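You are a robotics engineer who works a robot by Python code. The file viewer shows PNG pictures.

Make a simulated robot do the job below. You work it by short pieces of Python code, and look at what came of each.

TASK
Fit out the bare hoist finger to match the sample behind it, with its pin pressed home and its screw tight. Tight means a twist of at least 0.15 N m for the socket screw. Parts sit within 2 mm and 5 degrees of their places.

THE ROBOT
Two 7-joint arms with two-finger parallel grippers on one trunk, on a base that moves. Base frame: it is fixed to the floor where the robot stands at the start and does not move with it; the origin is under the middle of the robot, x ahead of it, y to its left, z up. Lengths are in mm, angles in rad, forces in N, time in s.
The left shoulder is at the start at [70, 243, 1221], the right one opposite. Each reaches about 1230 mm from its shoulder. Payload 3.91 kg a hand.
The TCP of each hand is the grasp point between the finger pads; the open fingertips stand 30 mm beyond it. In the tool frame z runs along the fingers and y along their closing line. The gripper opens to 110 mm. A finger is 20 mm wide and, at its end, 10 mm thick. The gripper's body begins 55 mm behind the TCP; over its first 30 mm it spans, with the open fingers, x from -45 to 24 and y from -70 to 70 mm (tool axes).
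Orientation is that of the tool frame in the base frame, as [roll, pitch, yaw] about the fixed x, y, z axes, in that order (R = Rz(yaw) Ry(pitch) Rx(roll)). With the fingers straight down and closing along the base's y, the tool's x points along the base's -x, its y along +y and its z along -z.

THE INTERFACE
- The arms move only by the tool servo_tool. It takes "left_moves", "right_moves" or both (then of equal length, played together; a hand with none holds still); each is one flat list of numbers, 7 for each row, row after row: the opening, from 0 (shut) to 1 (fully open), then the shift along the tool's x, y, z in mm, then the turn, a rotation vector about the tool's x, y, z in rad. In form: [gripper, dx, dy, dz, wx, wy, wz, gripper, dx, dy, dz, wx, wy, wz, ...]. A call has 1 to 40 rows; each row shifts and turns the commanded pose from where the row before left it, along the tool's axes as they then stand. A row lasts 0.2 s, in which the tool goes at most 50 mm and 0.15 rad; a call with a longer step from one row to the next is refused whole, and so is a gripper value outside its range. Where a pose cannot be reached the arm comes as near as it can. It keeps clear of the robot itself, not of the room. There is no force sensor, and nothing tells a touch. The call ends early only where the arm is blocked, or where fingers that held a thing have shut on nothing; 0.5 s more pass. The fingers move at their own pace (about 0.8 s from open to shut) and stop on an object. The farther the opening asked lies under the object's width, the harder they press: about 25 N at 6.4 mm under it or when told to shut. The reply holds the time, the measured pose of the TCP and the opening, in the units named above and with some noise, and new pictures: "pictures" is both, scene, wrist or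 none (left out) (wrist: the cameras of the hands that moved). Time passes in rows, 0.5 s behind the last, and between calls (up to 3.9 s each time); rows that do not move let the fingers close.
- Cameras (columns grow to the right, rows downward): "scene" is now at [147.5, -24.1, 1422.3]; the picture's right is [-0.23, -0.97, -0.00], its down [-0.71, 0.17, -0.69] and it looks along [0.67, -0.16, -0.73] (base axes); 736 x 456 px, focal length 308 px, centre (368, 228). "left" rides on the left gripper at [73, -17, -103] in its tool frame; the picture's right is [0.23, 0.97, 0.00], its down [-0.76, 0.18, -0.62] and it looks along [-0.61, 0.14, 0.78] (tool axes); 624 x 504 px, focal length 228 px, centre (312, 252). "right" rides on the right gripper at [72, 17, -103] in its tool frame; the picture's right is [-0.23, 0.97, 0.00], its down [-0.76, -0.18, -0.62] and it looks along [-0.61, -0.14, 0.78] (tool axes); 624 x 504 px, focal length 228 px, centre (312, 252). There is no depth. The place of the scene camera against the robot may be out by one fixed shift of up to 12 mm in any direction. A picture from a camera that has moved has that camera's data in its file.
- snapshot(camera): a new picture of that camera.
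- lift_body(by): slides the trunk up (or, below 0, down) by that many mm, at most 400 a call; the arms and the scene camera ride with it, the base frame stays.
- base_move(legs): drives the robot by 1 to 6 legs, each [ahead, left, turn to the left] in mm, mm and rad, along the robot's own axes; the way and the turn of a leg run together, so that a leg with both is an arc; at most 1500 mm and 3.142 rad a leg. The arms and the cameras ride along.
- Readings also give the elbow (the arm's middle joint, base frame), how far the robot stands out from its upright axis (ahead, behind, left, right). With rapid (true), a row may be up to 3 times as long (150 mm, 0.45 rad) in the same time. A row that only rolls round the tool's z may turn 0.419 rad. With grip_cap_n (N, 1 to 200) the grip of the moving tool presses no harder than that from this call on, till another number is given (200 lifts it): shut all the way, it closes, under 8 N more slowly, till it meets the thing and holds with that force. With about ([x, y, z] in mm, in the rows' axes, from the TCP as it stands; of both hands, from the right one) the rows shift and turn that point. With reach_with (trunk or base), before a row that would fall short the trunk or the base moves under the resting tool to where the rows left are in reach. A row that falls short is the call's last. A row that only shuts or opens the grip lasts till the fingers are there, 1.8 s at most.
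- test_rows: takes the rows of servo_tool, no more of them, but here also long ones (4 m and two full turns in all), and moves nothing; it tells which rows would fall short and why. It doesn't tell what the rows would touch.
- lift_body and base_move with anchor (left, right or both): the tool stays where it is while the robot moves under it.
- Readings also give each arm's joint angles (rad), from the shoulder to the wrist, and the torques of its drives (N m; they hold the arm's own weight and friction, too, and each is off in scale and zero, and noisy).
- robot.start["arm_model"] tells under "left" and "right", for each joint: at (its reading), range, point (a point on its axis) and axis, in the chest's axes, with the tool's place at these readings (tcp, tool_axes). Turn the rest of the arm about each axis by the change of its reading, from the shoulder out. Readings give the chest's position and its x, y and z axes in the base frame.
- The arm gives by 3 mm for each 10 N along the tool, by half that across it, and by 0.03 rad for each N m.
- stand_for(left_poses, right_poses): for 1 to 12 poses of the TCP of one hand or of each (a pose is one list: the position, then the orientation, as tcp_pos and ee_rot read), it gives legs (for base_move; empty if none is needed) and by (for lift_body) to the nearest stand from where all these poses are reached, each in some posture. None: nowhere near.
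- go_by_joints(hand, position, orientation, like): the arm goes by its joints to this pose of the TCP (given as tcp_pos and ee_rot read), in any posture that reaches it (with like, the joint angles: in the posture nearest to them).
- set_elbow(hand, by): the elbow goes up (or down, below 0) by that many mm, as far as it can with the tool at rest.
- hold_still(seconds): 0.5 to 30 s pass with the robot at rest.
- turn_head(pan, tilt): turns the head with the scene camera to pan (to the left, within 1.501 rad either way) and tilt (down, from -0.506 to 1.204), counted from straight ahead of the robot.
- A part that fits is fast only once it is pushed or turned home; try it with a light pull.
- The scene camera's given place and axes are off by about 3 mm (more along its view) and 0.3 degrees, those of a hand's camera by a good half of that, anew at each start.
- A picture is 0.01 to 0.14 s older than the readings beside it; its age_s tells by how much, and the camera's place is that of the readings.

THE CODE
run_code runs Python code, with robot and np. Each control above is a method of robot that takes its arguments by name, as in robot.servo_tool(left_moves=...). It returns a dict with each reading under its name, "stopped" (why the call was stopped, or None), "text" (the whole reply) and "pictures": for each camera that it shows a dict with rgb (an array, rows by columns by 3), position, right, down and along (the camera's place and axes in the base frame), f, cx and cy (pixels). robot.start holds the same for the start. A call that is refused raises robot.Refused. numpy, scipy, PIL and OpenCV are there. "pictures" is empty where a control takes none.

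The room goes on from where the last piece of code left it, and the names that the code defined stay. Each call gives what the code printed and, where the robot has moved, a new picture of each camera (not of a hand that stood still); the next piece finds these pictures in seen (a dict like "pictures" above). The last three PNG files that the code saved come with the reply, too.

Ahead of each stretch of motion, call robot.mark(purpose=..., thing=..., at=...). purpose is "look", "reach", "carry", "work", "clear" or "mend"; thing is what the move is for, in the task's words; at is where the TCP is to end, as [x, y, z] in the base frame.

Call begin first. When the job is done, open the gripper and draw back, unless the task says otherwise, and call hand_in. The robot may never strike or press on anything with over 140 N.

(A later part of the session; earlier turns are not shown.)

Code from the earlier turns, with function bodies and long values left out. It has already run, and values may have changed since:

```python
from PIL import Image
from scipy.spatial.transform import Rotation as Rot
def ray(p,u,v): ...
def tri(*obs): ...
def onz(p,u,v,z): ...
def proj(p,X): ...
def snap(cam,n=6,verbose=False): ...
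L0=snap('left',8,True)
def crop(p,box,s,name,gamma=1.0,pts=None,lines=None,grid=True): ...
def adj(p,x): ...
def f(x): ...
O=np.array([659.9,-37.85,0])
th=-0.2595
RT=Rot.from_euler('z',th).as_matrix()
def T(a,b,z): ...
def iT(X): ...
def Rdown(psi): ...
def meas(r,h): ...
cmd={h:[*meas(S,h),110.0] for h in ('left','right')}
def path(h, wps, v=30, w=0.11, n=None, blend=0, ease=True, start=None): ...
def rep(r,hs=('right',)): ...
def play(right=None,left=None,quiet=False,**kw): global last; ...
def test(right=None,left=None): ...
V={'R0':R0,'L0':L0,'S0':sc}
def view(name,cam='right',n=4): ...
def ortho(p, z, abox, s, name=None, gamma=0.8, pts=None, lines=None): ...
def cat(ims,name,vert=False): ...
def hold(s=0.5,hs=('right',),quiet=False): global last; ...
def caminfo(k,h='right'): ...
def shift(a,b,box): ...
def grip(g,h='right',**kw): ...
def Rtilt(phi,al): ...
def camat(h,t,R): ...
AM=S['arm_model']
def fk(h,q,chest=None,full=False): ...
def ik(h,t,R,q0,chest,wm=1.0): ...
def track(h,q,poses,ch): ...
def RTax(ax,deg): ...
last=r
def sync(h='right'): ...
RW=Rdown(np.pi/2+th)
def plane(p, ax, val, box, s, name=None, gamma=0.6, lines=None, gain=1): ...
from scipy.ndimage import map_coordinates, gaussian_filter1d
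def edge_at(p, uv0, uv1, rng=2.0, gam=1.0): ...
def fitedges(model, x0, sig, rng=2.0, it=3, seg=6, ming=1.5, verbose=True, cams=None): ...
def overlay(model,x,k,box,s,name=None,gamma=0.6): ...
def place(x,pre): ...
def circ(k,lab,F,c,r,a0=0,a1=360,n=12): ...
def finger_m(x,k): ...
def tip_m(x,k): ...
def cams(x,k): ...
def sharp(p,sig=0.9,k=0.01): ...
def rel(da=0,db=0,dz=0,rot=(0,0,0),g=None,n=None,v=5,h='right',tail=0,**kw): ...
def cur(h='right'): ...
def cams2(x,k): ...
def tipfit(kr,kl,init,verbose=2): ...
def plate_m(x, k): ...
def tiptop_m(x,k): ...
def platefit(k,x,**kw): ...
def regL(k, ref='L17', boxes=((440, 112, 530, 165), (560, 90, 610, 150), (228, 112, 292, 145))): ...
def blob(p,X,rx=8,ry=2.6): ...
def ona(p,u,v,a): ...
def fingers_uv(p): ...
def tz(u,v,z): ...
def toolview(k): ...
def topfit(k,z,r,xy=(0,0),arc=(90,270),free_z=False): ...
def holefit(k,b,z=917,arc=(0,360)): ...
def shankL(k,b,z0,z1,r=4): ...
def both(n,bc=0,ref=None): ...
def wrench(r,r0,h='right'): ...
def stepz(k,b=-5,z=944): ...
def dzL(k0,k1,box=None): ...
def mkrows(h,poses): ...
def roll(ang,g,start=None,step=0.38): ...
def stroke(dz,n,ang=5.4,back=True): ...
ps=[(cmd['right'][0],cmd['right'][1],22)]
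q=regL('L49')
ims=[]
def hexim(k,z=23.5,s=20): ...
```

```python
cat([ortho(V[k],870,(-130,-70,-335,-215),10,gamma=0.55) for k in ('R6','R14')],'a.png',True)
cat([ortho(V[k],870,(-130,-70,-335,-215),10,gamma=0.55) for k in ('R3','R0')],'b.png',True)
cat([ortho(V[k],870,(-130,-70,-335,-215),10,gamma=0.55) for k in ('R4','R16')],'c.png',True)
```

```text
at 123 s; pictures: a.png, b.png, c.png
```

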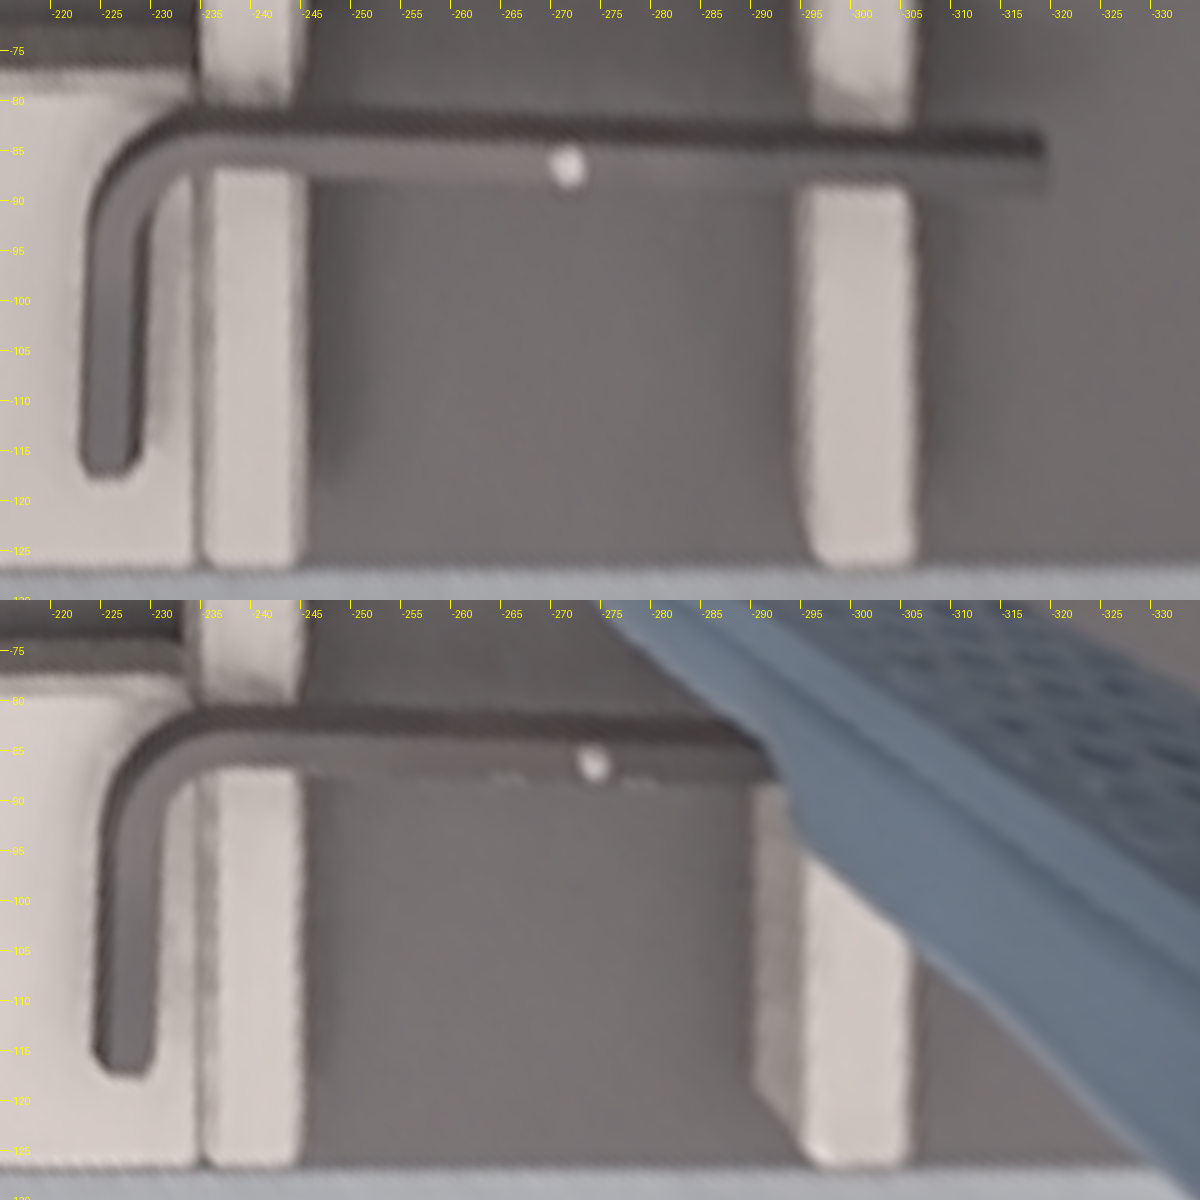

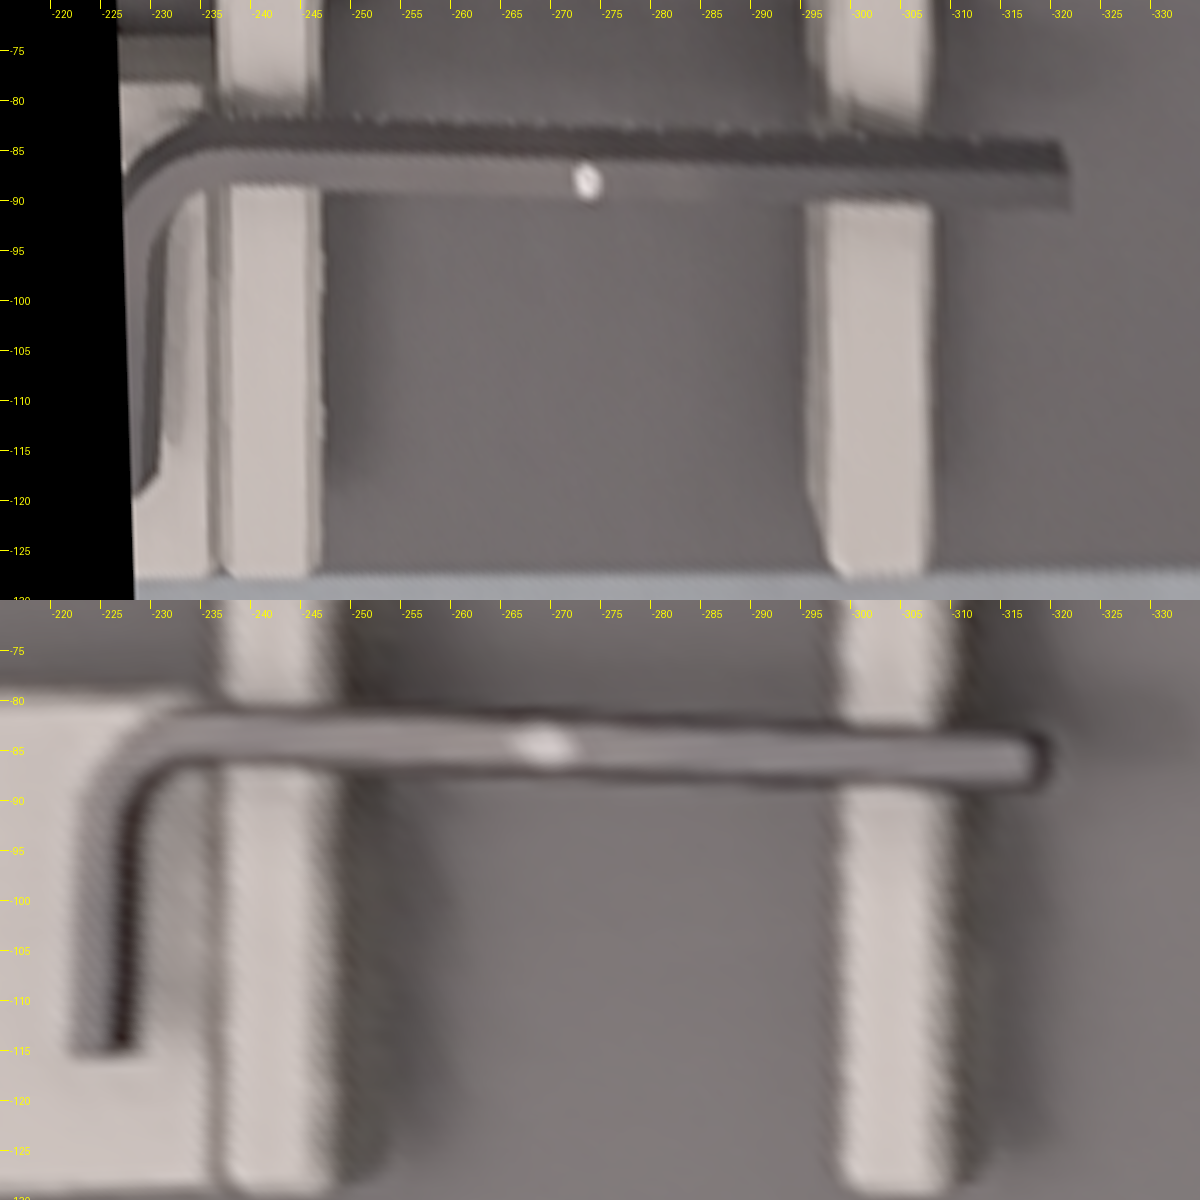

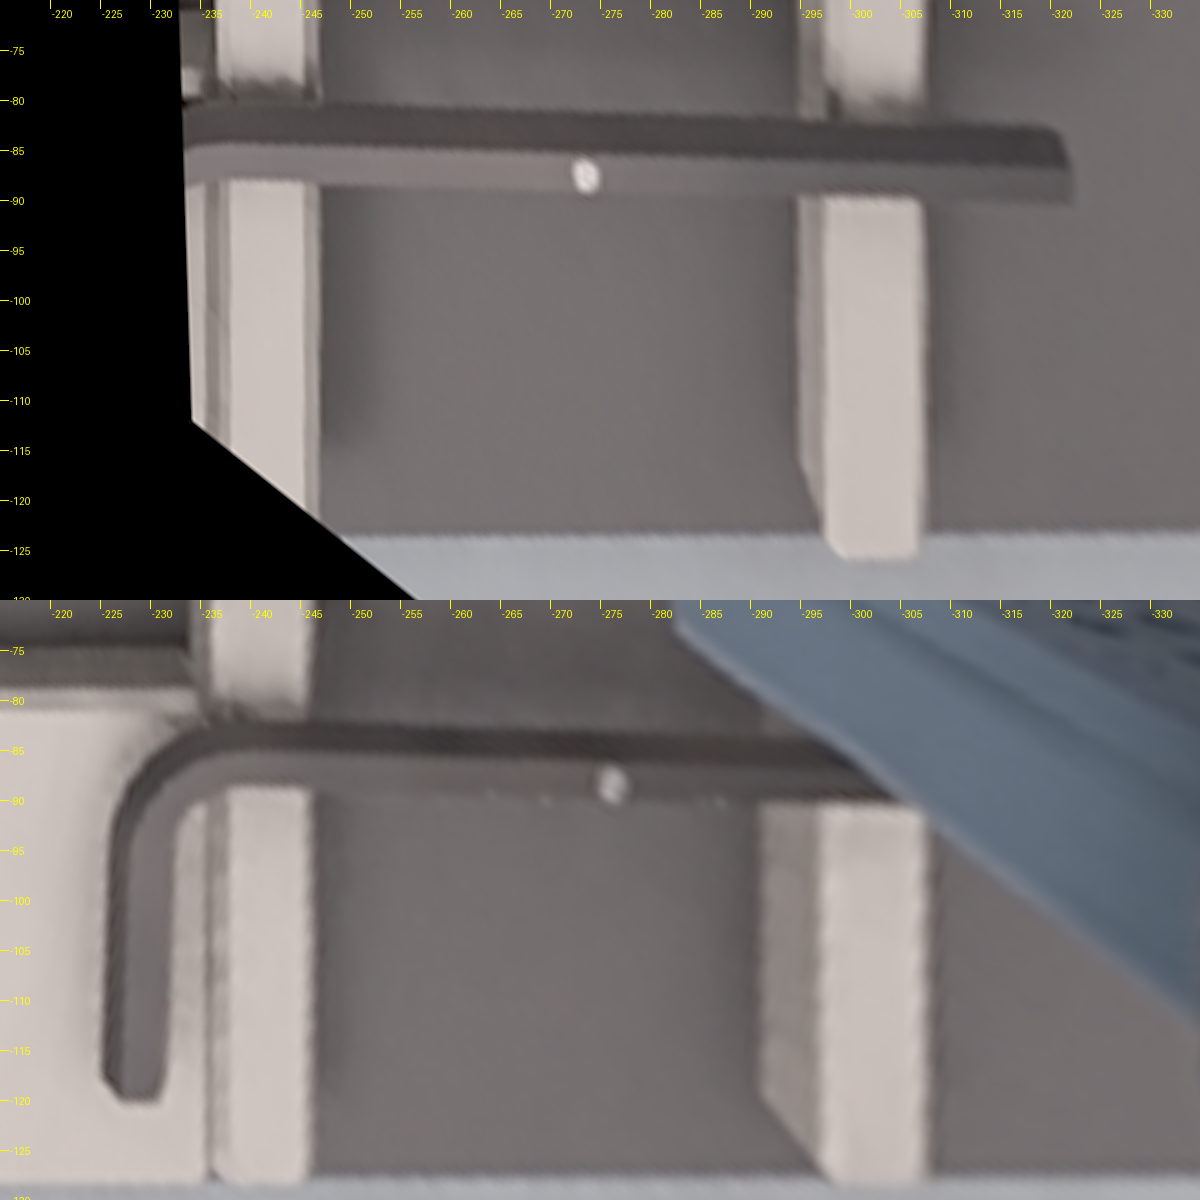

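```python
LEV=57;GZ=24
Rpick=RTax('z',-1.7)@RTax('b',30)@RW
gp=T(-84.7,-283,869);tpick=gp-GZ*Rpick[:,2]
def usepose(az,ztip=921,c=(0.7,63.7)):
    R=RTax('z',az)@RTax('b',-60)@RW
    return T(*c,ztip+34)-LEV*R[:,0]-GZ*R[:,2],R
c=cmd['right'][0];Rc=cmd['right'][1]
base=[(c+[0,0,50],Rc,22),(T(40,-100,1000),RTax('z',-90)@RW,22),(tpick-70*Rpick[:,2],Rpick,22),(tpick,Rpick,22),(tpick+[0,0,80],Rpick,0)]
test(right=base)
for az in (156,126,96,36):
    t,R=usepose(az)
    for mid in (0,1):
        Rm=RTax('z',az*(0.5,1)[mid])@RW
        ps=base+[(T(40,-130,1040),Rm,0),(t+[0,0,60],R,0),(t,R,0)]+[(*usepose(az-d),0) for d in (10,20,30,40)]
        print(az,mid,end=' ');test(right=ps)
rs=np.random.RandomState(0);rg=np.array(AM['right']['range'])
for az in (156,126,96,66,36,6):
    sols=[]
    for q5,q6,q7 in ((-.5,1,-2.5),(-2.5,-.7,0),(-1.3,-.3,-1.3),(0,-.8,-2.5),(-2.6,1,0.5),(2.6,-1,0)):
        q,e,m=ik('right',*usepose(az),np.array([-.9,2.3,.5,2,q5,q6,q7]),None)
        if e<1: sols.append((round(m,2),np.round(q,2).tolist()))
    print(az,sorted(sols,reverse=True)[:3])
```

```text
every row is in reach
156 0 right hand would fall short: row 7, 8, 9, 10, 11, 12 (row 7: joint 1, 7 at its end (1 is at the shoulder); short by 93.0 mm and 0.663 rad; another posture of the arm reaches the last pose; with reach_with the robot looks for a place from which the rows are in reach)
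156 1 right hand would fall short: row 6, 7, 8, 9, 10, 11, 12 (row 6: joint 1, 7 at its end (1 is at the shoulder); short by 24.0 mm and 0.349 rad; another posture of the arm reaches the last pose; with reach_with the robot looks for a place from which the rows are in reach)
126 0 right hand would fall short: row 7, 8, 9, 10, 11, 12 (row 7: joint 1, 7 at its end (1 is at the shoulder); short by 47.0 mm and 0.332 rad; another posture of the arm reaches the last pose; with reach_with the robot looks for a place from which the rows are in reach)
126 1 right hand would fall short: row 7, 8, 9, 10, 11, 12 (row 7: joint 1, 7 at its end (1 is at the shoulder); short by 111.0 mm and 0.559 rad; another posture of the arm reaches the last pose; with reach_with the robot looks for a place from which the rows are in reach)
96 0 right hand would fall short: row 7, 8, 9, 10 (row 7: joint 1, 7 at its end (1 is at the shoulder); short by 7.0 mm and 0.052 rad; another posture of the arm reaches the last pose; with reach_with the robot looks for a place from which the rows are in reach)
96 1 right hand would fall short: row 7, 8, 9, 10 (row 7: joint 1, 7 at its end (1 is at the shoulder); short by 8.0 mm and 0.052 rad; another posture of the arm reaches the last pose; with reach_with the robot looks for a place from which the rows are in reach)
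36 0 right hand would fall short: row 8, 9, 10, 11, 12 (row 8: joint 1, 5 at its end (1 is at the shoulder); short by 28.0 mm and 0.0 rad; the last pose is in reach with the trunk moved by -100.0 mm; with reach_with the robot looks for a place from which the rows are in reach)
36 1 right hand would fall short: row 8, 9, 10, 11, 12 (row 8: joint 1, 5 at its end (1 is at the shoulder); short by 27.0 mm and 0.0 rad; the last pose is in reach with the trunk moved by -100.0 mm; with reach_with the robot looks for a place from which the rows are in reach)
156 []
126 [(np.float64(0.0), [-1.05, 2.57, 0.31, 1.59, -2.82, -1.16, -0.77]), (np.float64(0.0), [-1.05, 2.57, 0.31, 1.59, -2.82, -1.16, -0.77]), (np.float64(0.0), [-1.05, 2.57, 0.31, 1.59, -2.82, -1.16, -0.77])]
96 [(np.float64(0.17), [-0.94, 2.4, 0.27, 1.8, -2.58, -0.73, -0.73]), (np.float64(0.17), [-0.94, 2.39, 0.27, 1.8, -2.58, -0.73, -0.72]), (np.float64(0.17), [-0.94, 2.39, 0.27, 1.8, -2.58, -0.73, -0.73])]
66 [(np.float64(0.3), [-0.85, 2.24, 0.24, 2.04, -1.79, -0.3, -1.3]), (np.float64(0.3), [-0.85, 2.23, 0.25, 2.04, -1.79, -0.29, -1.29]), (np.float64(0.3), [-0.86, 2.22, 0.26, 2.04, -1.8, -0.28, -1.28])]
36 [(np.float64(0.27), [-0.82, 2.23, 0.23, 2.25, -0.32, -0.6, -2.45]), (np.float64(0.27), [-0.83, 2.22, 0.24, 2.25, -0.31, -0.6, -2.47]), (np.float64(0.27), [-0.83, 2.22, 0.24, 2.25, -0.31, -0.6, -2.47])]
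6 [(np.float64(0.15), [-0.95, 2.31, 0.4, 2.37, 0.16, -1.18, -2.47]), (np.float64(0.15), [-0.95, 2.31, 0.4, 2.37, 0.16, -1.18, -2.47]), (np.float64(0.15), [-0.95, 2.31, 0.39, 2.37, 0.16, -1.18, -2.46])]
at 123 s; pictures: scene
```

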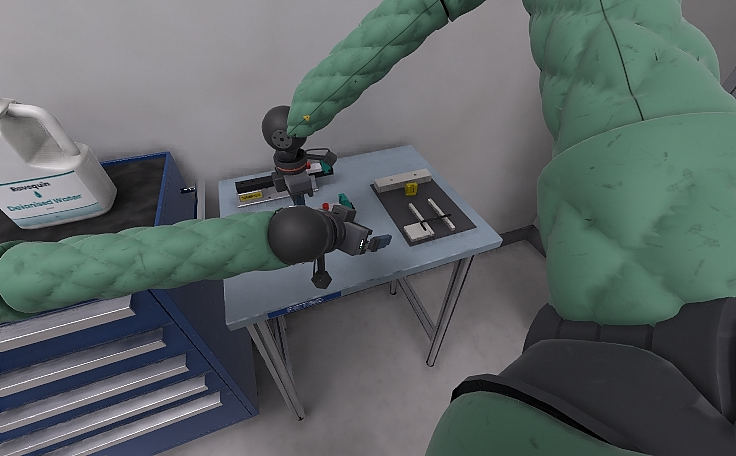

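```python
robot.mark(purpose='clear',thing='socket screw',at=T(1,63.7,968).tolist())
r=grip(22);view('R54',n=6)
ang=Rot.from_matrix(cmd['right'][1].T@RW).as_rotvec();print(ang)
a_=ang[2] if ang[2]<0 else ang[2]-2*np.pi
r=play(right=roll(a_,22,step=0.41));view('R55',n=6)
robot.mark(purpose='reach',thing='hex key',at=tpick.tolist())
c=cmd['right'][0]
r=play(right=path('right',[(c+[0,0,16],None,None),(T(-3,35,972),None,None),(T(-6,2,976),RW,None)],v=12,blend=.6))
view('R56',n=12);view('L56','left',12);q=regL('L56')
cat([ortho(V[k],925,(-9,11,53,73),20,gamma=0.7) for k in ('R54','R55','R56')],'a.png')
cat([plane(V[k],'a',0,(52,76,908,935),16,None,gain=1.3) for k in ('L49r','L52r','L56r')],'b.png')
```

```text
right t 123.8 T [  3.1  64.3 949. ] err(T) [ 2.    0.63 -0.2 ] rot mrad [-6.15  2.34 -7.5 ] open 21.4
   q [-0.93  2.47  0.56  2.01 -1.3   0.89  2.72] tau [37.61 11.77 10.22 -3.46 -0.32  0.14 -0.03] elbow [418.6, -277.9, 1456.1] chest [-6.0, 286.7, 1221.5]
[-0.   -0.   -3.04]
right t 126.2 T [  1.    63.64 947.6 ] err(T) [-0.1  -0.03 -1.6 ] rot mrad [-0.12  1.53 -4.29] open 21.4
   q [-1.05  2.35  0.74  2.01 -1.41  1.03 -0.28] tau [34.82 12.46 14.36 -1.92 -0.26  0.47  0.07] elbow [410.5, -319.2, 1400.1] chest [-6.7, 286.6, 1221.6]
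right t 128.3 T [ -4.42   2.6  975.  ] err(T) [ 1.58  0.6  -1.  ] rot mrad [ 3.99 -2.6  -4.3 ] open 21.4
   q [-0.91  2.27  0.62  2.06 -1.37  1.03 -0.38] tau [34.95 16.55 13.16 -3.02 -0.41  0.3  -0.15] elbow [353.8, -353.1, 1420.3] chest [-6.6, 287.6, 1219.4]
at 128 s; pictures: scene, right, a.png, b.png
```

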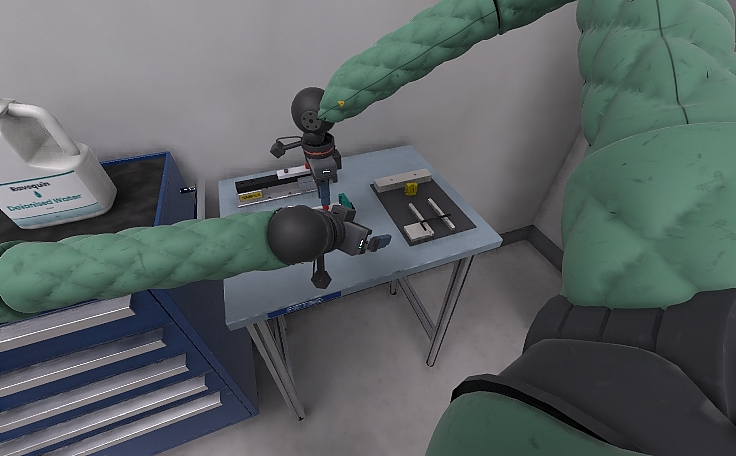

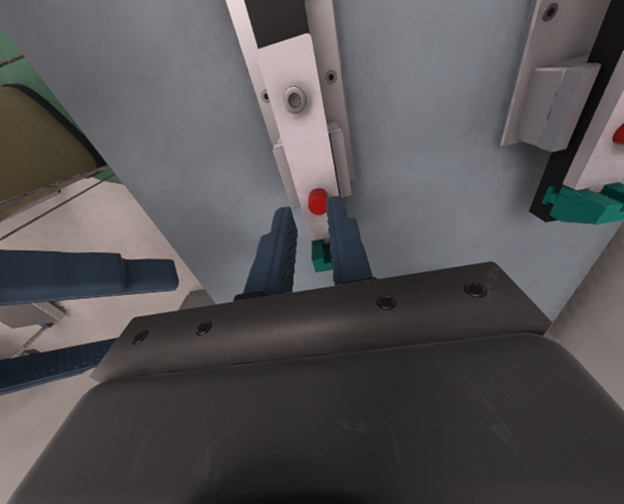

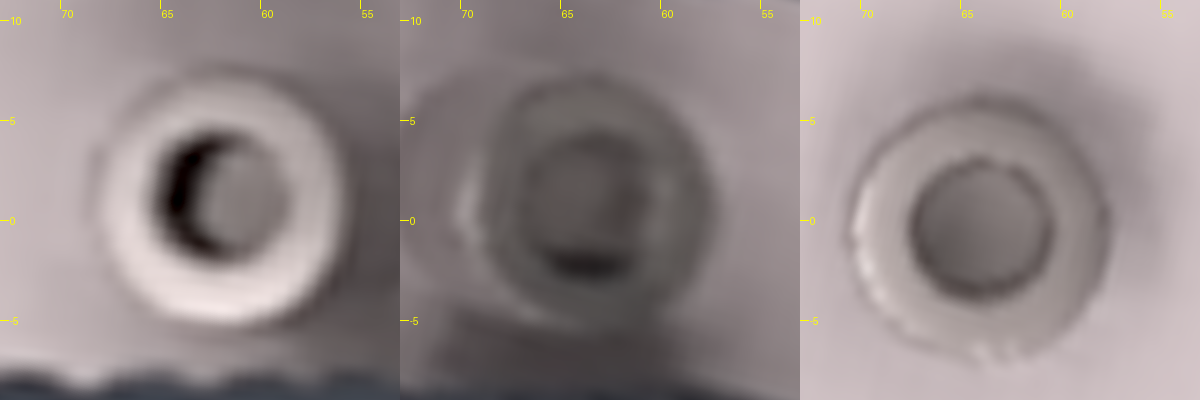

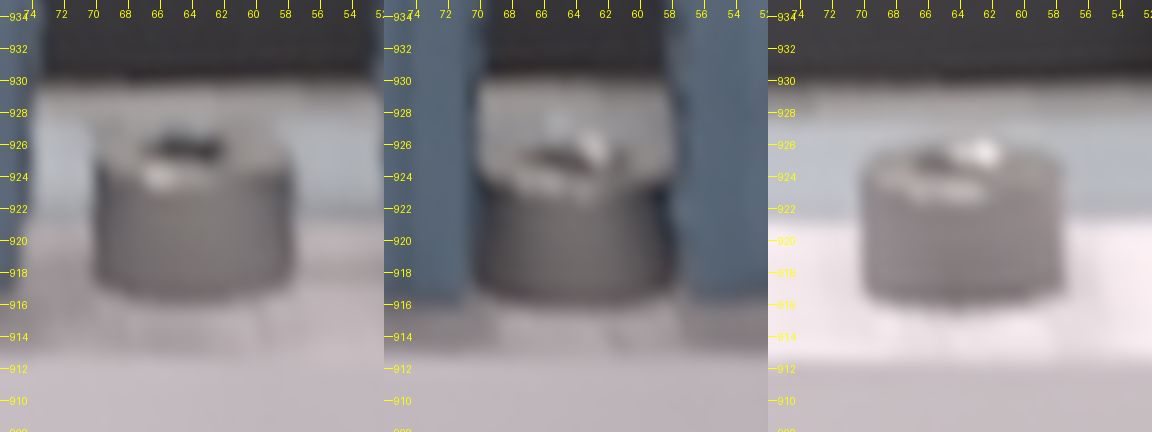

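```python
def patch(p,z,c,R=7,s=10):
    g=np.arange(-R,R+1e-6,1/s);A,B=np.meshgrid(c[0]-g,c[1]-g,indexing='ij')
    uv=proj(p,np.stack([A,B,np.full_like(A,z)],-1)@RT.T+O)-.5
    return map_coordinates(np.mean(p['rgb'],2),[uv[...,1],uv[...,0]],order=3)
def headc(k,c0,arc=(0,360),z=925):
    x=fitedges(lambda x:circ(k,'h',place(x,'h'),(0,0,0),x['r'],*arc,n=12),dict(ha=c0[0],hb=c0[1],hz=z,r=3.7),dict(ha=2,hb=2,r=.3),rng=1.5,it=4,verbose=0);return np.array([x['ha'],x['hb']]),x['r']
def norm_im(a,s=3):
    lo,hi=np.percentile(a,[0.5,99.5]);return Image.fromarray((np.clip((a-lo)/(hi-lo),0,1)*255).astype(np.uint8)).resize((a.shape[1]*s,a.shape[0]*s),Image.BICUBIC).convert('RGB')
def harm(k,c,z=925,rs=(2.4,2.7,3.0,3.3,3.6,3.9)):
    an=np.radians(np.arange(0,360,3));out=[]
    for r_ in rs:
        uv=proj(V[k],np.stack([c[0]+r_*np.cos(an),c[1]+r_*np.sin(an),np.full_like(an,z)],-1)@RT.T+O)-.5
        I=map_coordinates(np.mean(V[k]['rgb'],2),[uv[:,1],uv[:,0]],order=3);h=(I*np.exp(6j*an)).mean()*2
        out.append('r%.1f m%.0f A%.1f max@%.0f'%(r_,I.mean(),abs(h),np.degrees(np.angle(h))/6%60))
    print(k,out)
ims=[]
for k,c0,z in (('R54',(1,62),925),('R55',(.8,63.3),925),('R56',(-.4,63.9),925)):
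    c,r_=headc(k,c0);print(k,c,r_);harm(k,c);ims.append(norm_im(patch(sharp(V[k],0.6,0.05),z,c,5),4))
cat(ims,'a.png')
ims=[]
for k in ('R25','R26','R28'):
    c0=iT(onz(V[k],*{'R25':(274.5,60),'R26':(269.5,57.5),'R28':(265,59)}[k],884.3))
    c,r_=headc(k,c0,z=884.3);print(k,c,r_);harm(k,c,884.3);ims.append(norm_im(patch(V[k],884.3,c,5),4))
cat(ims,'b.png')
```

```text
R54 [ 1.06 61.92] 3.4702940078266553
R54 ['r2.4 m48 A1.7 max@11', 'r2.7 m50 A1.6 max@9', 'r3.0 m65 A1.2 max@2', 'r3.3 m91 A1.0 max@57', 'r3.6 m122 A0.4 max@58', 'r3.9 m150 A0.9 max@21']
R55 [ 0.71 63.56] 3.6896267012983563
R55 ['r2.4 m45 A0.7 max@20', 'r2.7 m43 A0.6 max@10', 'r3.0 m42 A0.9 max@2', 'r3.3 m44 A1.1 max@1', 'r3.6 m49 A1.0 max@2', 'r3.9 m55 A0.9 max@57']
R56 [-0.54 63.91] 3.6885458957397113
R56 ['r2.4 m78 A0.3 max@40', 'r2.7 m73 A0.4 max@49', 'r3.0 m66 A1.3 max@48', 'r3.3 m67 A2.6 max@47', 'r3.6 m85 A1.7 max@47', 'r3.9 m110 A0.9 max@46']
R25 [ 110.12 -313.7 ] 3.6275054059177263
R25 ['r2.4 m34 A0.6 max@39', 'r2.7 m33 A0.5 max@44', 'r3.0 m34 A1.8 max@3', 'r3.3 m41 A3.3 max@7', 'r3.6 m55 A2.3 max@10', 'r3.9 m73 A0.7 max@15']
R26 [ 111.81 -313.32] 3.522408250794584
R26 ['r2.4 m37 A0.9 max@27', 'r2.7 m35 A0.7 max@40', 'r3.0 m38 A4.7 max@57', 'r3.3 m49 A6.9 max@59', 'r3.6 m63 A3.7 max@2', 'r3.9 m77 A1.1 max@12']
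R28 [ 111.29 -312.93] 3.650523313004261
R28 ['r2.4 m35 A0.8 max@30', 'r2.7 m34 A0.5 max@47', 'r3.0 m37 A3.9 max@1', 'r3.3 m45 A5.9 max@5', 'r3.6 m58 A3.6 max@9', 'r3.9 m76 A0.2 max@20']
at 128 s; pictures: a.png, b.png
```

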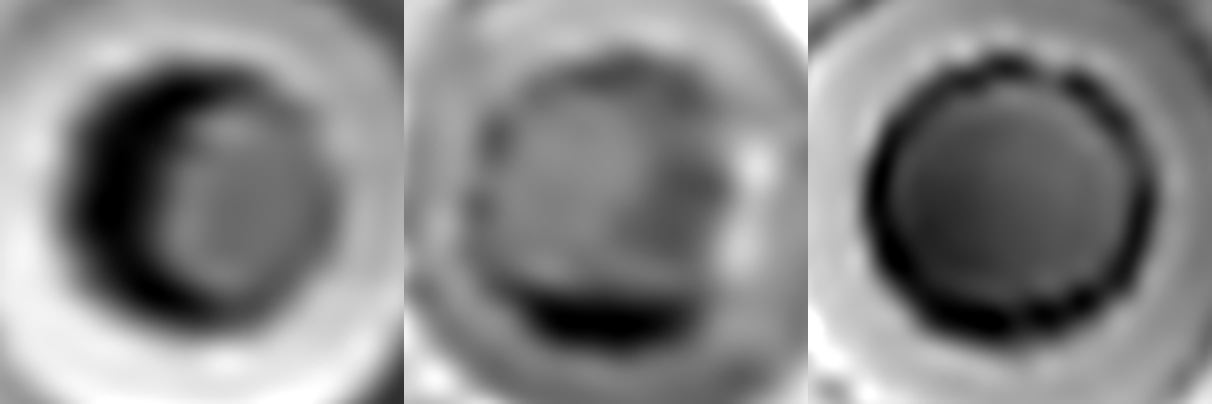

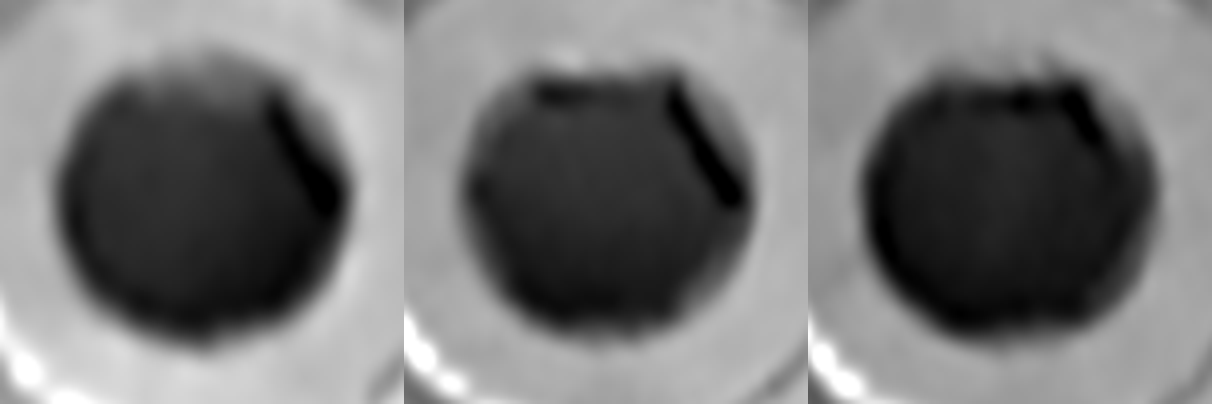

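```python
c1=np.array(last['chest position']);C1=np.array(last['chest axes']).T
def usepose(az,ztip=921,c=(0.7,63.7),beta=0):
    R=RTax('z',az)@RTax('b',-60)@RW;R2=R@Rot.from_rotvec([0,np.radians(beta),0]).as_matrix()
    return T(*c,ztip+34)-LEV*R[:,0]-GZ*R2[:,2],R2
for d,beta in (((0,0,0),0),((0,0,0),-15),((0,120,0),0),((60,100,0),0),((0,0,-150),0),((0,180,0),0)):
    ch=(c1+d,C1);print(d,beta)
    for az,zt in ((140,960),(140,921),(110,921),(17,960),(17,921),(-10,921)):
        if az<50 and (beta or d[1]): continue
        q,e,m=ik('right',*usepose(az,zt,beta=beta),np.array([-.9,2.4,.3,1.8,-2.6,-1,-.8] if az>50 else [-.9,2.3,.3,2.3,0,-1,-2.4]),ch)
        print('   ',az,zt,q,round(e,1),round(m,2))
        if az<50:
            q,e,m=ik('right',*usepose(az,zt),np.array([-.9,2.3,.5,2.3,-2.6,1,.4]),ch);print('      same branch',q,round(e,1),round(m,2))
```

```text
(0, 0, 0) 0
    140 960 [-1.02  2.57  0.35  1.58 -2.86 -1.31 -0.81] 38.9 0.0
    140 921 [-1.08  2.57  0.35  1.56 -2.86 -1.28 -0.85] 41.6 0.0
    110 921 [-0.98  2.5   0.25  1.7  -2.66 -0.96 -0.76] 0.0 0.06
    17 960 [-0.81  2.22  0.34  2.36  0.11 -0.93 -2.61] 0.0 0.15
      same branch [-1.15  1.95  0.82  2.36 -2.86  0.99  0.09] 7.3 0.0
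    17 921 [-0.89  2.26  0.32  2.34  0.01 -0.97 -2.52] 0.0 0.18
      same branch [-1.15  1.99  0.76  2.33 -2.86  0.97  0.13] 24.6 0.0
    -10 921 [-1.03  2.39  0.51  2.37  0.4  -1.45 -2.35] 0.0 0.13
      same branch [-1.01  2.41  0.48  2.37 -2.73  1.44  0.82] 0.0 0.13
(0, 0, 0) -15
    140 960 [-0.96  2.57  0.28  1.66 -2.76 -1.13 -0.89] 0.0 0.0
    140 921 [-1.03  2.57  0.3   1.64 -2.76 -1.11 -0.93] 0.0 0.0
    110 921 [-0.95  2.36  0.31  1.83 -2.55 -0.66 -0.87] 0.0 0.2
(0, 120, 0) 0
    140 960 [-1.    2.57  0.16  1.47 -2.86 -1.49 -0.93] 27.4 0.0
    140 921 [-1.06  2.57  0.17  1.45 -2.86 -1.46 -0.97] 28.4 0.0
    110 921 [-0.95  2.46  0.09  1.58 -2.67 -1.15 -0.82] 0.0 0.1
(60, 100, 0) 0
    140 960 [-0.91  2.57  0.1   1.65 -2.86 -1.39 -0.97] 22.7 0.0
    140 921 [-0.97  2.57  0.11  1.63 -2.86 -1.36 -1.01] 23.0 0.0
    110 921 [-0.87  2.44  0.04  1.75 -2.67 -1.06 -0.87] 0.0 0.13
(0, 0, -150) 0
    140 960 [-0.82  2.57  0.35  1.59 -2.86 -1.44 -0.65] 29.0 0.0
    140 921 [-0.87  2.57  0.35  1.6  -2.86 -1.4  -0.7 ] 31.6 0.0
    110 921 [-0.74  2.5   0.22  1.74 -2.71 -1.04 -0.56] 0.0 0.07
    17 960 [-0.41  2.31  0.23  2.39  0.43 -0.76 -2.72] 0.0 0.12
      same branch [-0.73  1.96  0.71  2.39 -2.52  0.97 -0.05] 0.0 0.12
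    17 921 [-0.51  2.27  0.26  2.39  0.34 -0.81 -2.69] 0.0 0.12
      same branch [-0.82  1.96  0.71  2.39 -2.63  0.97  0.01] 0.0 0.12
    -10 921 [-0.81  2.23  0.68  2.43  0.65 -1.45 -2.65] 0.0 0.08
      same branch [-0.81  2.23  0.68  2.43 -2.49  1.45  0.49] 0.0 0.08
(0, 180, 0) 0
    140 960 [-1.    2.57  0.08  1.39 -2.86 -1.58 -1.  ] 23.0 0.0
    140 921 [-1.06  2.57  0.09  1.37 -2.86 -1.55 -1.03] 23.1 0.0
    110 921 [-0.96  2.45  0.03  1.5  -2.68 -1.25 -0.85] 0.0 0.12
at 128 s; pictures: none, as the robot has not moved
```

```python
cat([crop(V['L17'],(240,95,280,125),12,None,0.7),crop(V['R14'],(70,55,110,85),12,None,0.7)],'a.png')
X_,e=tri((V['L17'],257,107),(V['R14'],85,71),(V['R15'],57,73));print('mat corner',iT(X_),e)
X_,e=tri((L0,490,125),(V['L7'],292,86));print('handle end',iT(X_),e)
X_,e=tri((L0,612,120),(V['L7'],357,62));print('cabinet corner',iT(X_),e)
GZ=25;tpick=gp-GZ*Rpick[:,2]
tL2,RL2=T(0,168,1005),Rtilt(th+np.radians(-88),np.radians(45));c=camat('left',tL2,RL2)
print(iT(c['position']),np.round(proj(c,[T(0,64,925),T(0,64,965),T(17,9,955),T(0,0,931)])).tolist())
pr=path('right',[(T(-8,-20,1000),None,None),(T(-15,-200,1000),RTax('b',18)@RW,None),(tpick-75*Rpick[:,2],Rpick,16),(tpick-25*Rpick[:,2],Rpick,16)],blend=1.0,v=24)
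pl=path('left',[(T(-120,85,1015),Rtilt(th+np.radians(-65),np.radians(50)),None),(tL2,RL2,None)],blend=2,n=len(pr)-4);pl=[tuple(cmd['left'])]*4+pl
print(len(pr),np.abs(mkrows('left',pl)).max(0));test(right=pr,left=pl)
q,e,m,el=track('left',np.array(last['left_joint angles']),pl,None);print(q,e,m,el,fk('left',q,None,True)[2][5])
print([np.round(iT(t+R@[100,-17,-125])).tolist() for t,R,_ in pl[4::2]])
```

```text
mat corner [-139.59 -172.29  852.75] [0.67, 0.19, 0.49]
handle end [-72.69 308.87 883.66] [0.63, 0.63]
cabinet corner [-123.29  359.73  972.68] [0.42, 0.42]
[ -21.86  292.54 1027.13] [[305.0, 181.0], [299.0, 217.0], [307.0, 223.0], [297.0, 204.0]]
18 [ 1.    7.76 20.94 12.85  0.05  0.01  0.04]
every row is in reach
[ 2.17  0.04 -2.56  1.72 -2.55 -0.55 -1.99] 55.0 0.0 [ 520.08  530.74 1499.19] [ 732.92  255.44 1139.31]
[[-271.0, 100.0, 980.0], [-249.0, 141.0, 993.0], [-221.0, 187.0, 1006.0], [-184.0, 228.0, 1015.0], [-134.0, 266.0, 1020.0], [-79.0, 297.0, 1021.0], [-32.0, 322.0, 1022.0]]
at 128 s; pictures: scene, a.png
```

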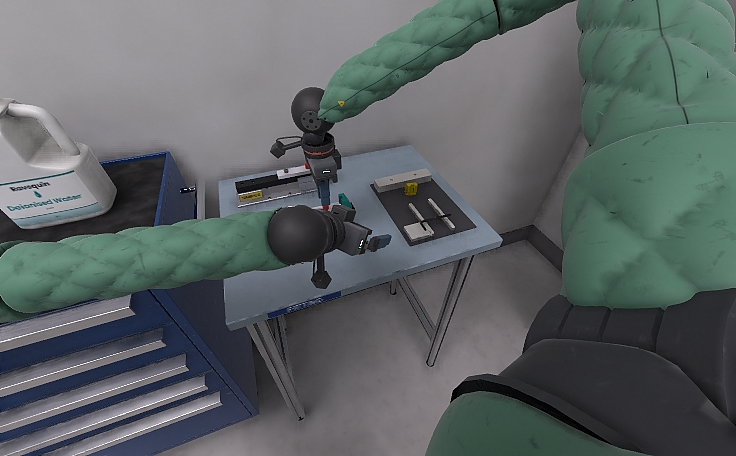

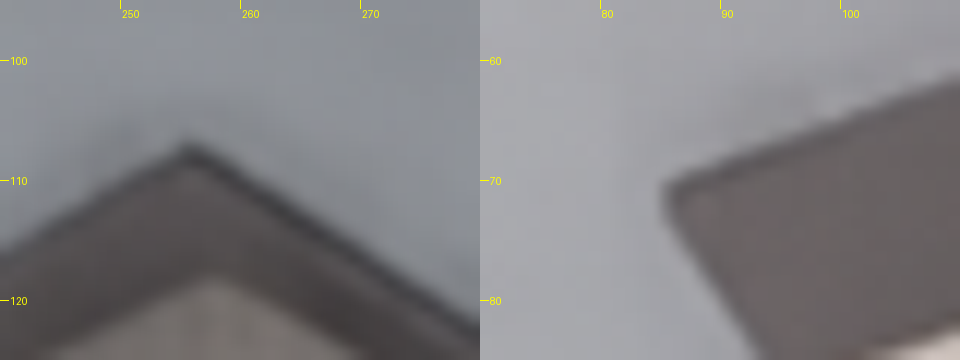

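```python
def hull(h,t,R,g=14):
    sg=1 if h=='right' else -1;P=[]
    def box(x,y,z,n=4): P.extend([[a,b,c] for a in np.linspace(*x,n) for b in np.linspace(*y,n*2) for c in np.linspace(*z,n)])
    box((-10,10),(-g/2-10,g/2+10),(0,30));box((-11,11),(-g/2-17,g/2+17),(-55,0));box((-45,24),(-70,70),(-85,-55));box((-50,32),(-64,64),(-140,-85));box((50,102),(sg*17-28,sg*17+28),(-140,-85));box((-55,55),(-55,55),(-245,-140))
    return t+np.array(P)@R.T
from scipy.spatial.distance import cdist
for a,b,ph in ((20,195,-58),(25,195,-52)):
    tL2,RL2=T(a,b,1005),Rtilt(th+np.radians(ph),np.radians(45));c=camat('left',tL2,RL2)
    print(iT(c['position']),np.round(proj(c,[T(0,64,925),T(0,64,975),T(17,9,955),T(0,0,931)])).tolist())
    pl=path('left',[(T(-110,95,1015),Rtilt(th+np.radians(-53),np.radians(50)),55),(tL2,RL2,14)],blend=2,n=len(pr)-4);pl=[tuple(cmd['left'])]*4+pl
    test(right=pr,left=pl)
    q,e,m,el=track('left',np.array(last['left_joint angles']),pl,None);print(q,e,m,el,fk('left',q,None,True)[2][5])
    print([(az,round(cdist(hull('left',tL2,RL2),hull('right',*usepose(az))).min())) for az in (17,0,-15,-30)])
    print('on the way',min(cdist(hull('left',*l),hull('right',*r_)).min() for l,r_ in zip(pl,pr)))
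```

```text
[ -61.2   291.93 1027.13] [[224.0, 161.0], [213.0, 209.0], [216.0, 204.0], [203.0, 181.0]]
every row is in reach
[ 1.65  0.47 -1.82  1.84 -1.69  0.57 -2.97] 0.0 0.03 [ 554.16  743.17 1248.55] [ 689.75  273.81 1139.32]
[(17, 92), (0, 68), (-15, 49), (-30, 27)]
on the way 44.8404052276168
[ -65.89  282.91 1027.13] [[205.0, 150.0], [193.0, 202.0], [195.0, 196.0], [181.0, 171.0]]
every row is in reach
[ 1.62  0.47 -1.78  1.85 -1.85  0.62 -2.77] 0.0 0.24 [ 555.04  742.38 1235.88] [ 681.38  267.7  1139.32]
[(17, 90), (0, 67), (-15, 47), (-30, 25)]
on the way 44.8404052276168
at 128 s; pictures: scene
```

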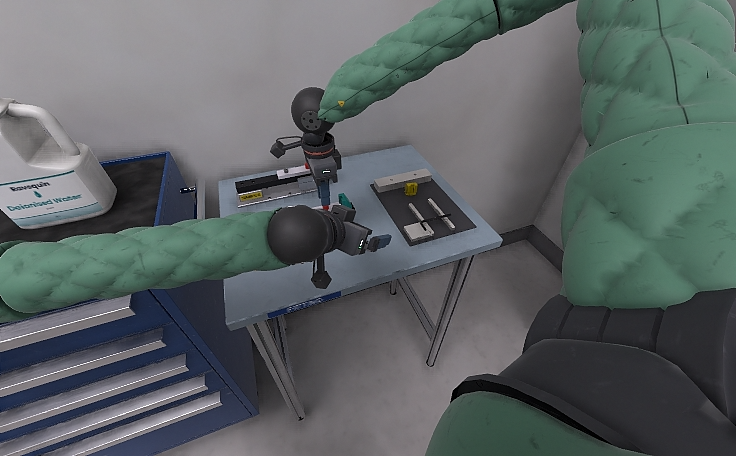

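```python
robot.mark(purpose='reach',thing='hex key',at=tpick.tolist())
pr=path('right',[(T(-8,-20,1000),None,None),(T(-15,-200,1000),RTax('b',18)@RW,None),(tpick-75*Rpick[:,2],Rpick,16),(tpick-18*Rpick[:,2],Rpick,16)],blend=1.0,v=26)
print(min(cdist(hull('left',*cmd['left']),hull('right',*r_)).min() for r_ in pr))
r=play(right=pr)
view('R57');view('L57','left',6)
def toolortho(k,z,box,s,name=None,gamma=0.6,lines=None):
    return ortho(V[toolview(k)],-z,box,s,name,gamma,lines=lines)
cat([toolortho('R57',43,(-45,70,-25,40),8),toolortho('R57',30,(-45,70,-25,40),8)],'a.png')
ortho(V['R57'],869,(-130,-70,-335,-215),10,'b.png',gamma=0.55)
```

```text
44.93741803405015
right t 132.1 T [ -65.42 -282.81  906.3 ] err(T) [-2.21  0.83  0.06] rot mrad [ 0.03  0.99 -8.63] open 16.7
   q [-0.82  1.84  0.4   1.86 -1.18  1.5  -0.93] tau [22.13 29.4  13.79 -2.6   0.02  0.75 -0.04] elbow [186.3, -468.7, 1305.4] chest [-6.7, 283.6, 1221.8]
at 132 s; pictures: scene, right, a.png, b.png
```

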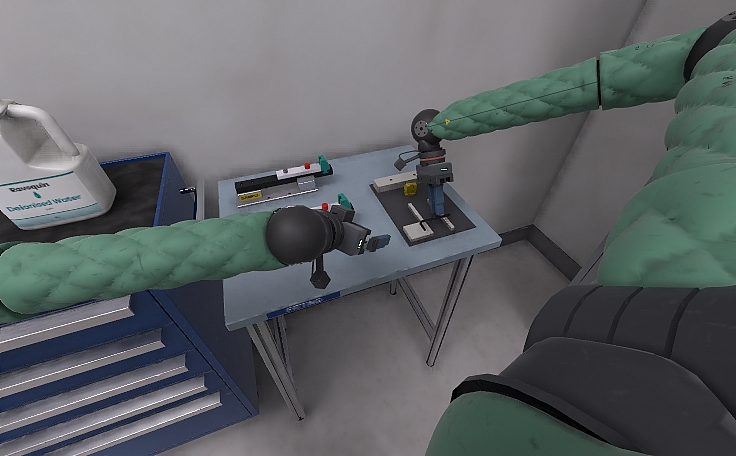

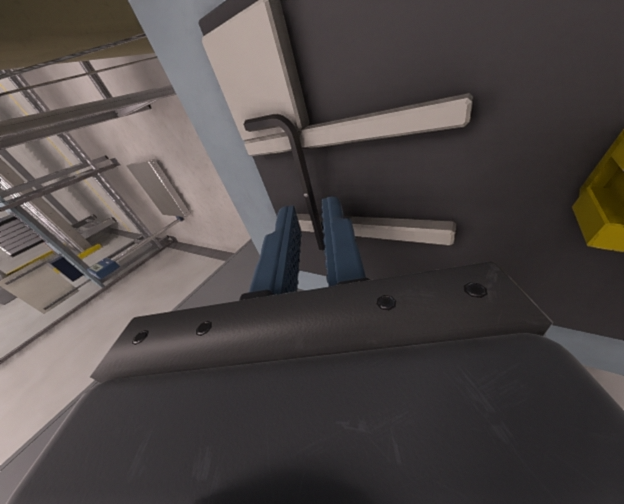

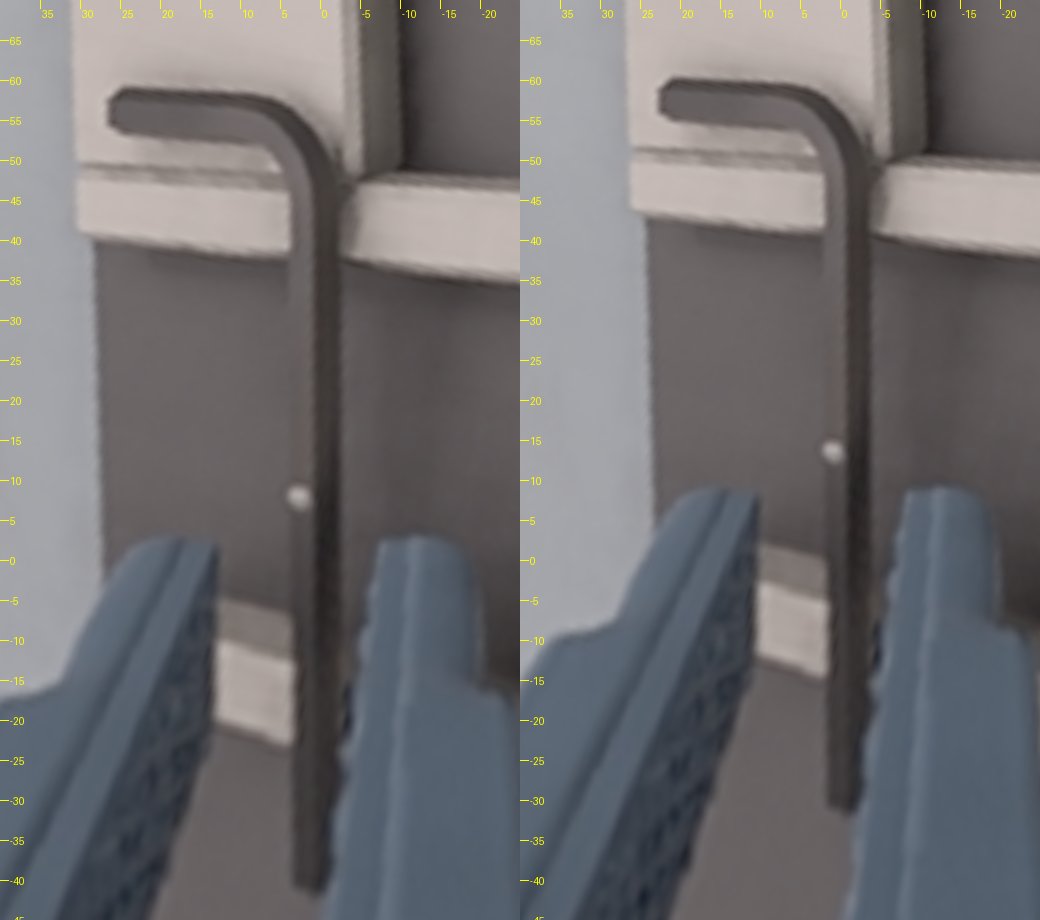

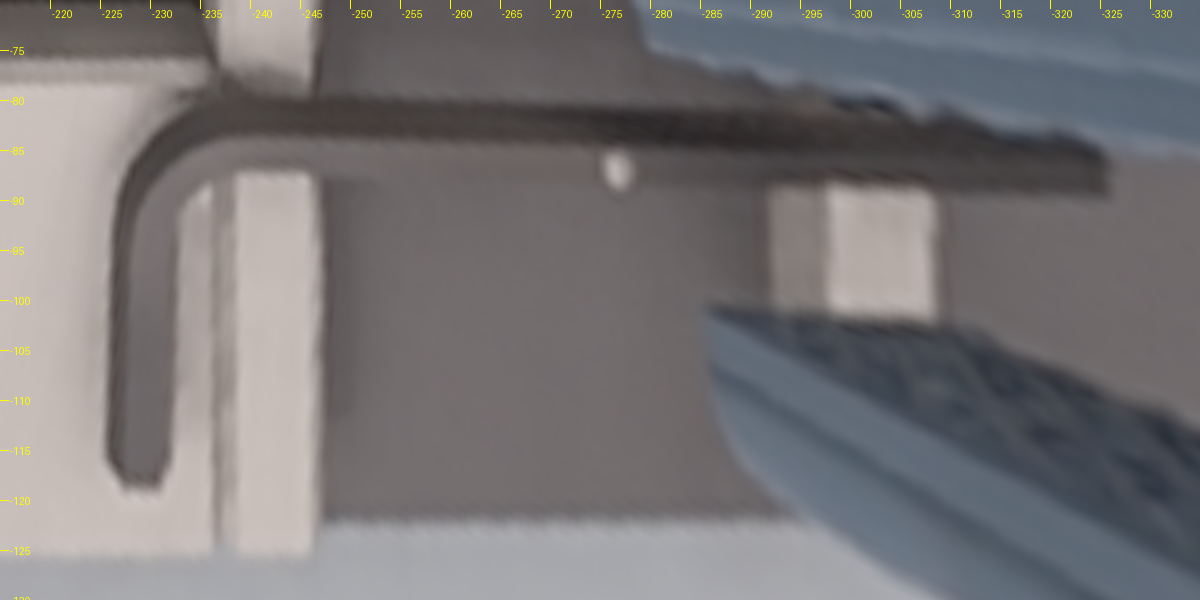

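```python
def relt(dx=0,dy=0,dz=0,**kw):
    d=RT.T@cmd['right'][1]@np.array([dx,dy,dz],float);return rel(*d,**kw)
r=relt(0.5,0.3,17,n=4)
view('R58');view('L58','left',8);q=regL('L58')
cat([toolortho('R58',25,(-45,70,-25,40),8),plane(q,'b',-273,(-135,-45,845,920),8,gain=1.4)],'a.png')
```

```text
right t 133.3 T [ -72.1  -282.61  890.5 ] err(T) [-0.67  0.28 -0.87] rot mrad [ 0.03  0.99 -8.63] open 16.7
   q [-0.84  1.84  0.39  1.87 -1.19  1.47 -0.93] tau [22.64 29.71 13.44 -1.01  0.17  0.64 -0.09] elbow [186.7, -470.5, 1300.3] chest [-6.6, 283.6, 1221.8]
at 133 s; pictures: scene, right, a.png
```

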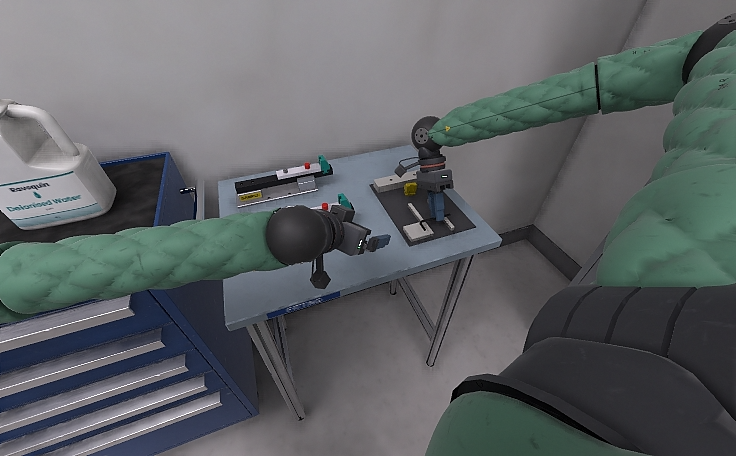

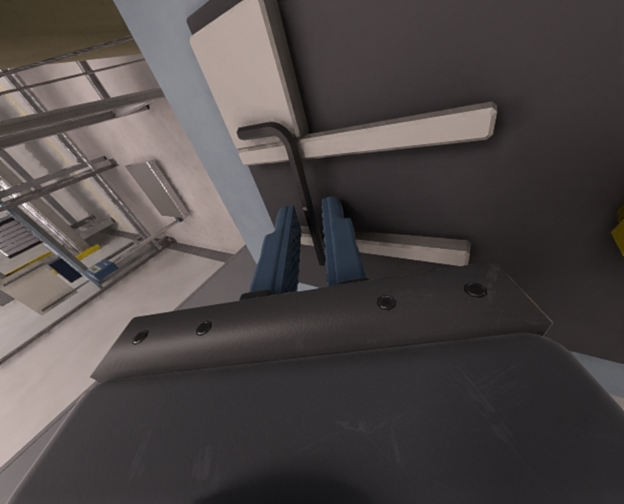

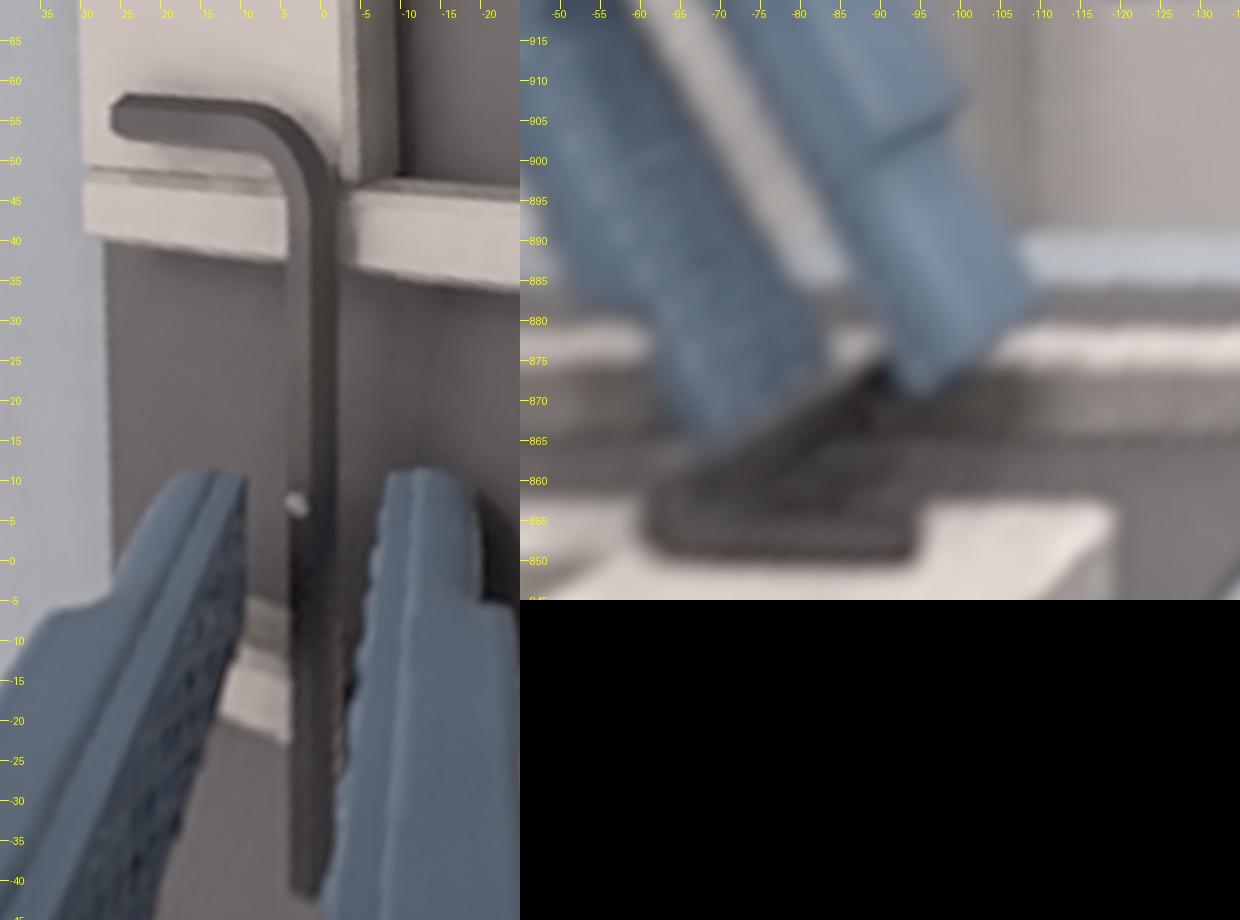

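```python
c=cmd['right'][0]+cmd['right'][1][:,2]*1.0;Rc=cmd['right'][1]
r=play(right=[(c,Rc,16),(c,Rc,0)])
pickcmd=(c.copy(),Rc.copy());pickmeas=meas(r,'right');qpick=np.array(r['right_joint angles'])
view('R59');view('L59','left',8);q=regL('L59')
cat([toolortho('R59',24,(-45,70,-25,40),8),plane(q,'b',-273,(-135,-45,845,920),8,gain=1.4)],'a.png')
```

```text
right t 133.9 T [ -72.53 -282.52  889.8 ] err(T) [-0.6   0.36 -0.7 ] rot mrad [ 2.03  0.93 -8.62] open 5.5
   q [-0.84  1.84  0.39  1.87 -1.19  1.47 -0.93] tau [23.46 28.29 13.38 -1.21 -0.11  0.91 -0.07] elbow [191.2, -468.9, 1303.1] chest [-6.6, 283.7, 1221.8]
at 134 s; pictures: scene, right, a.png
```

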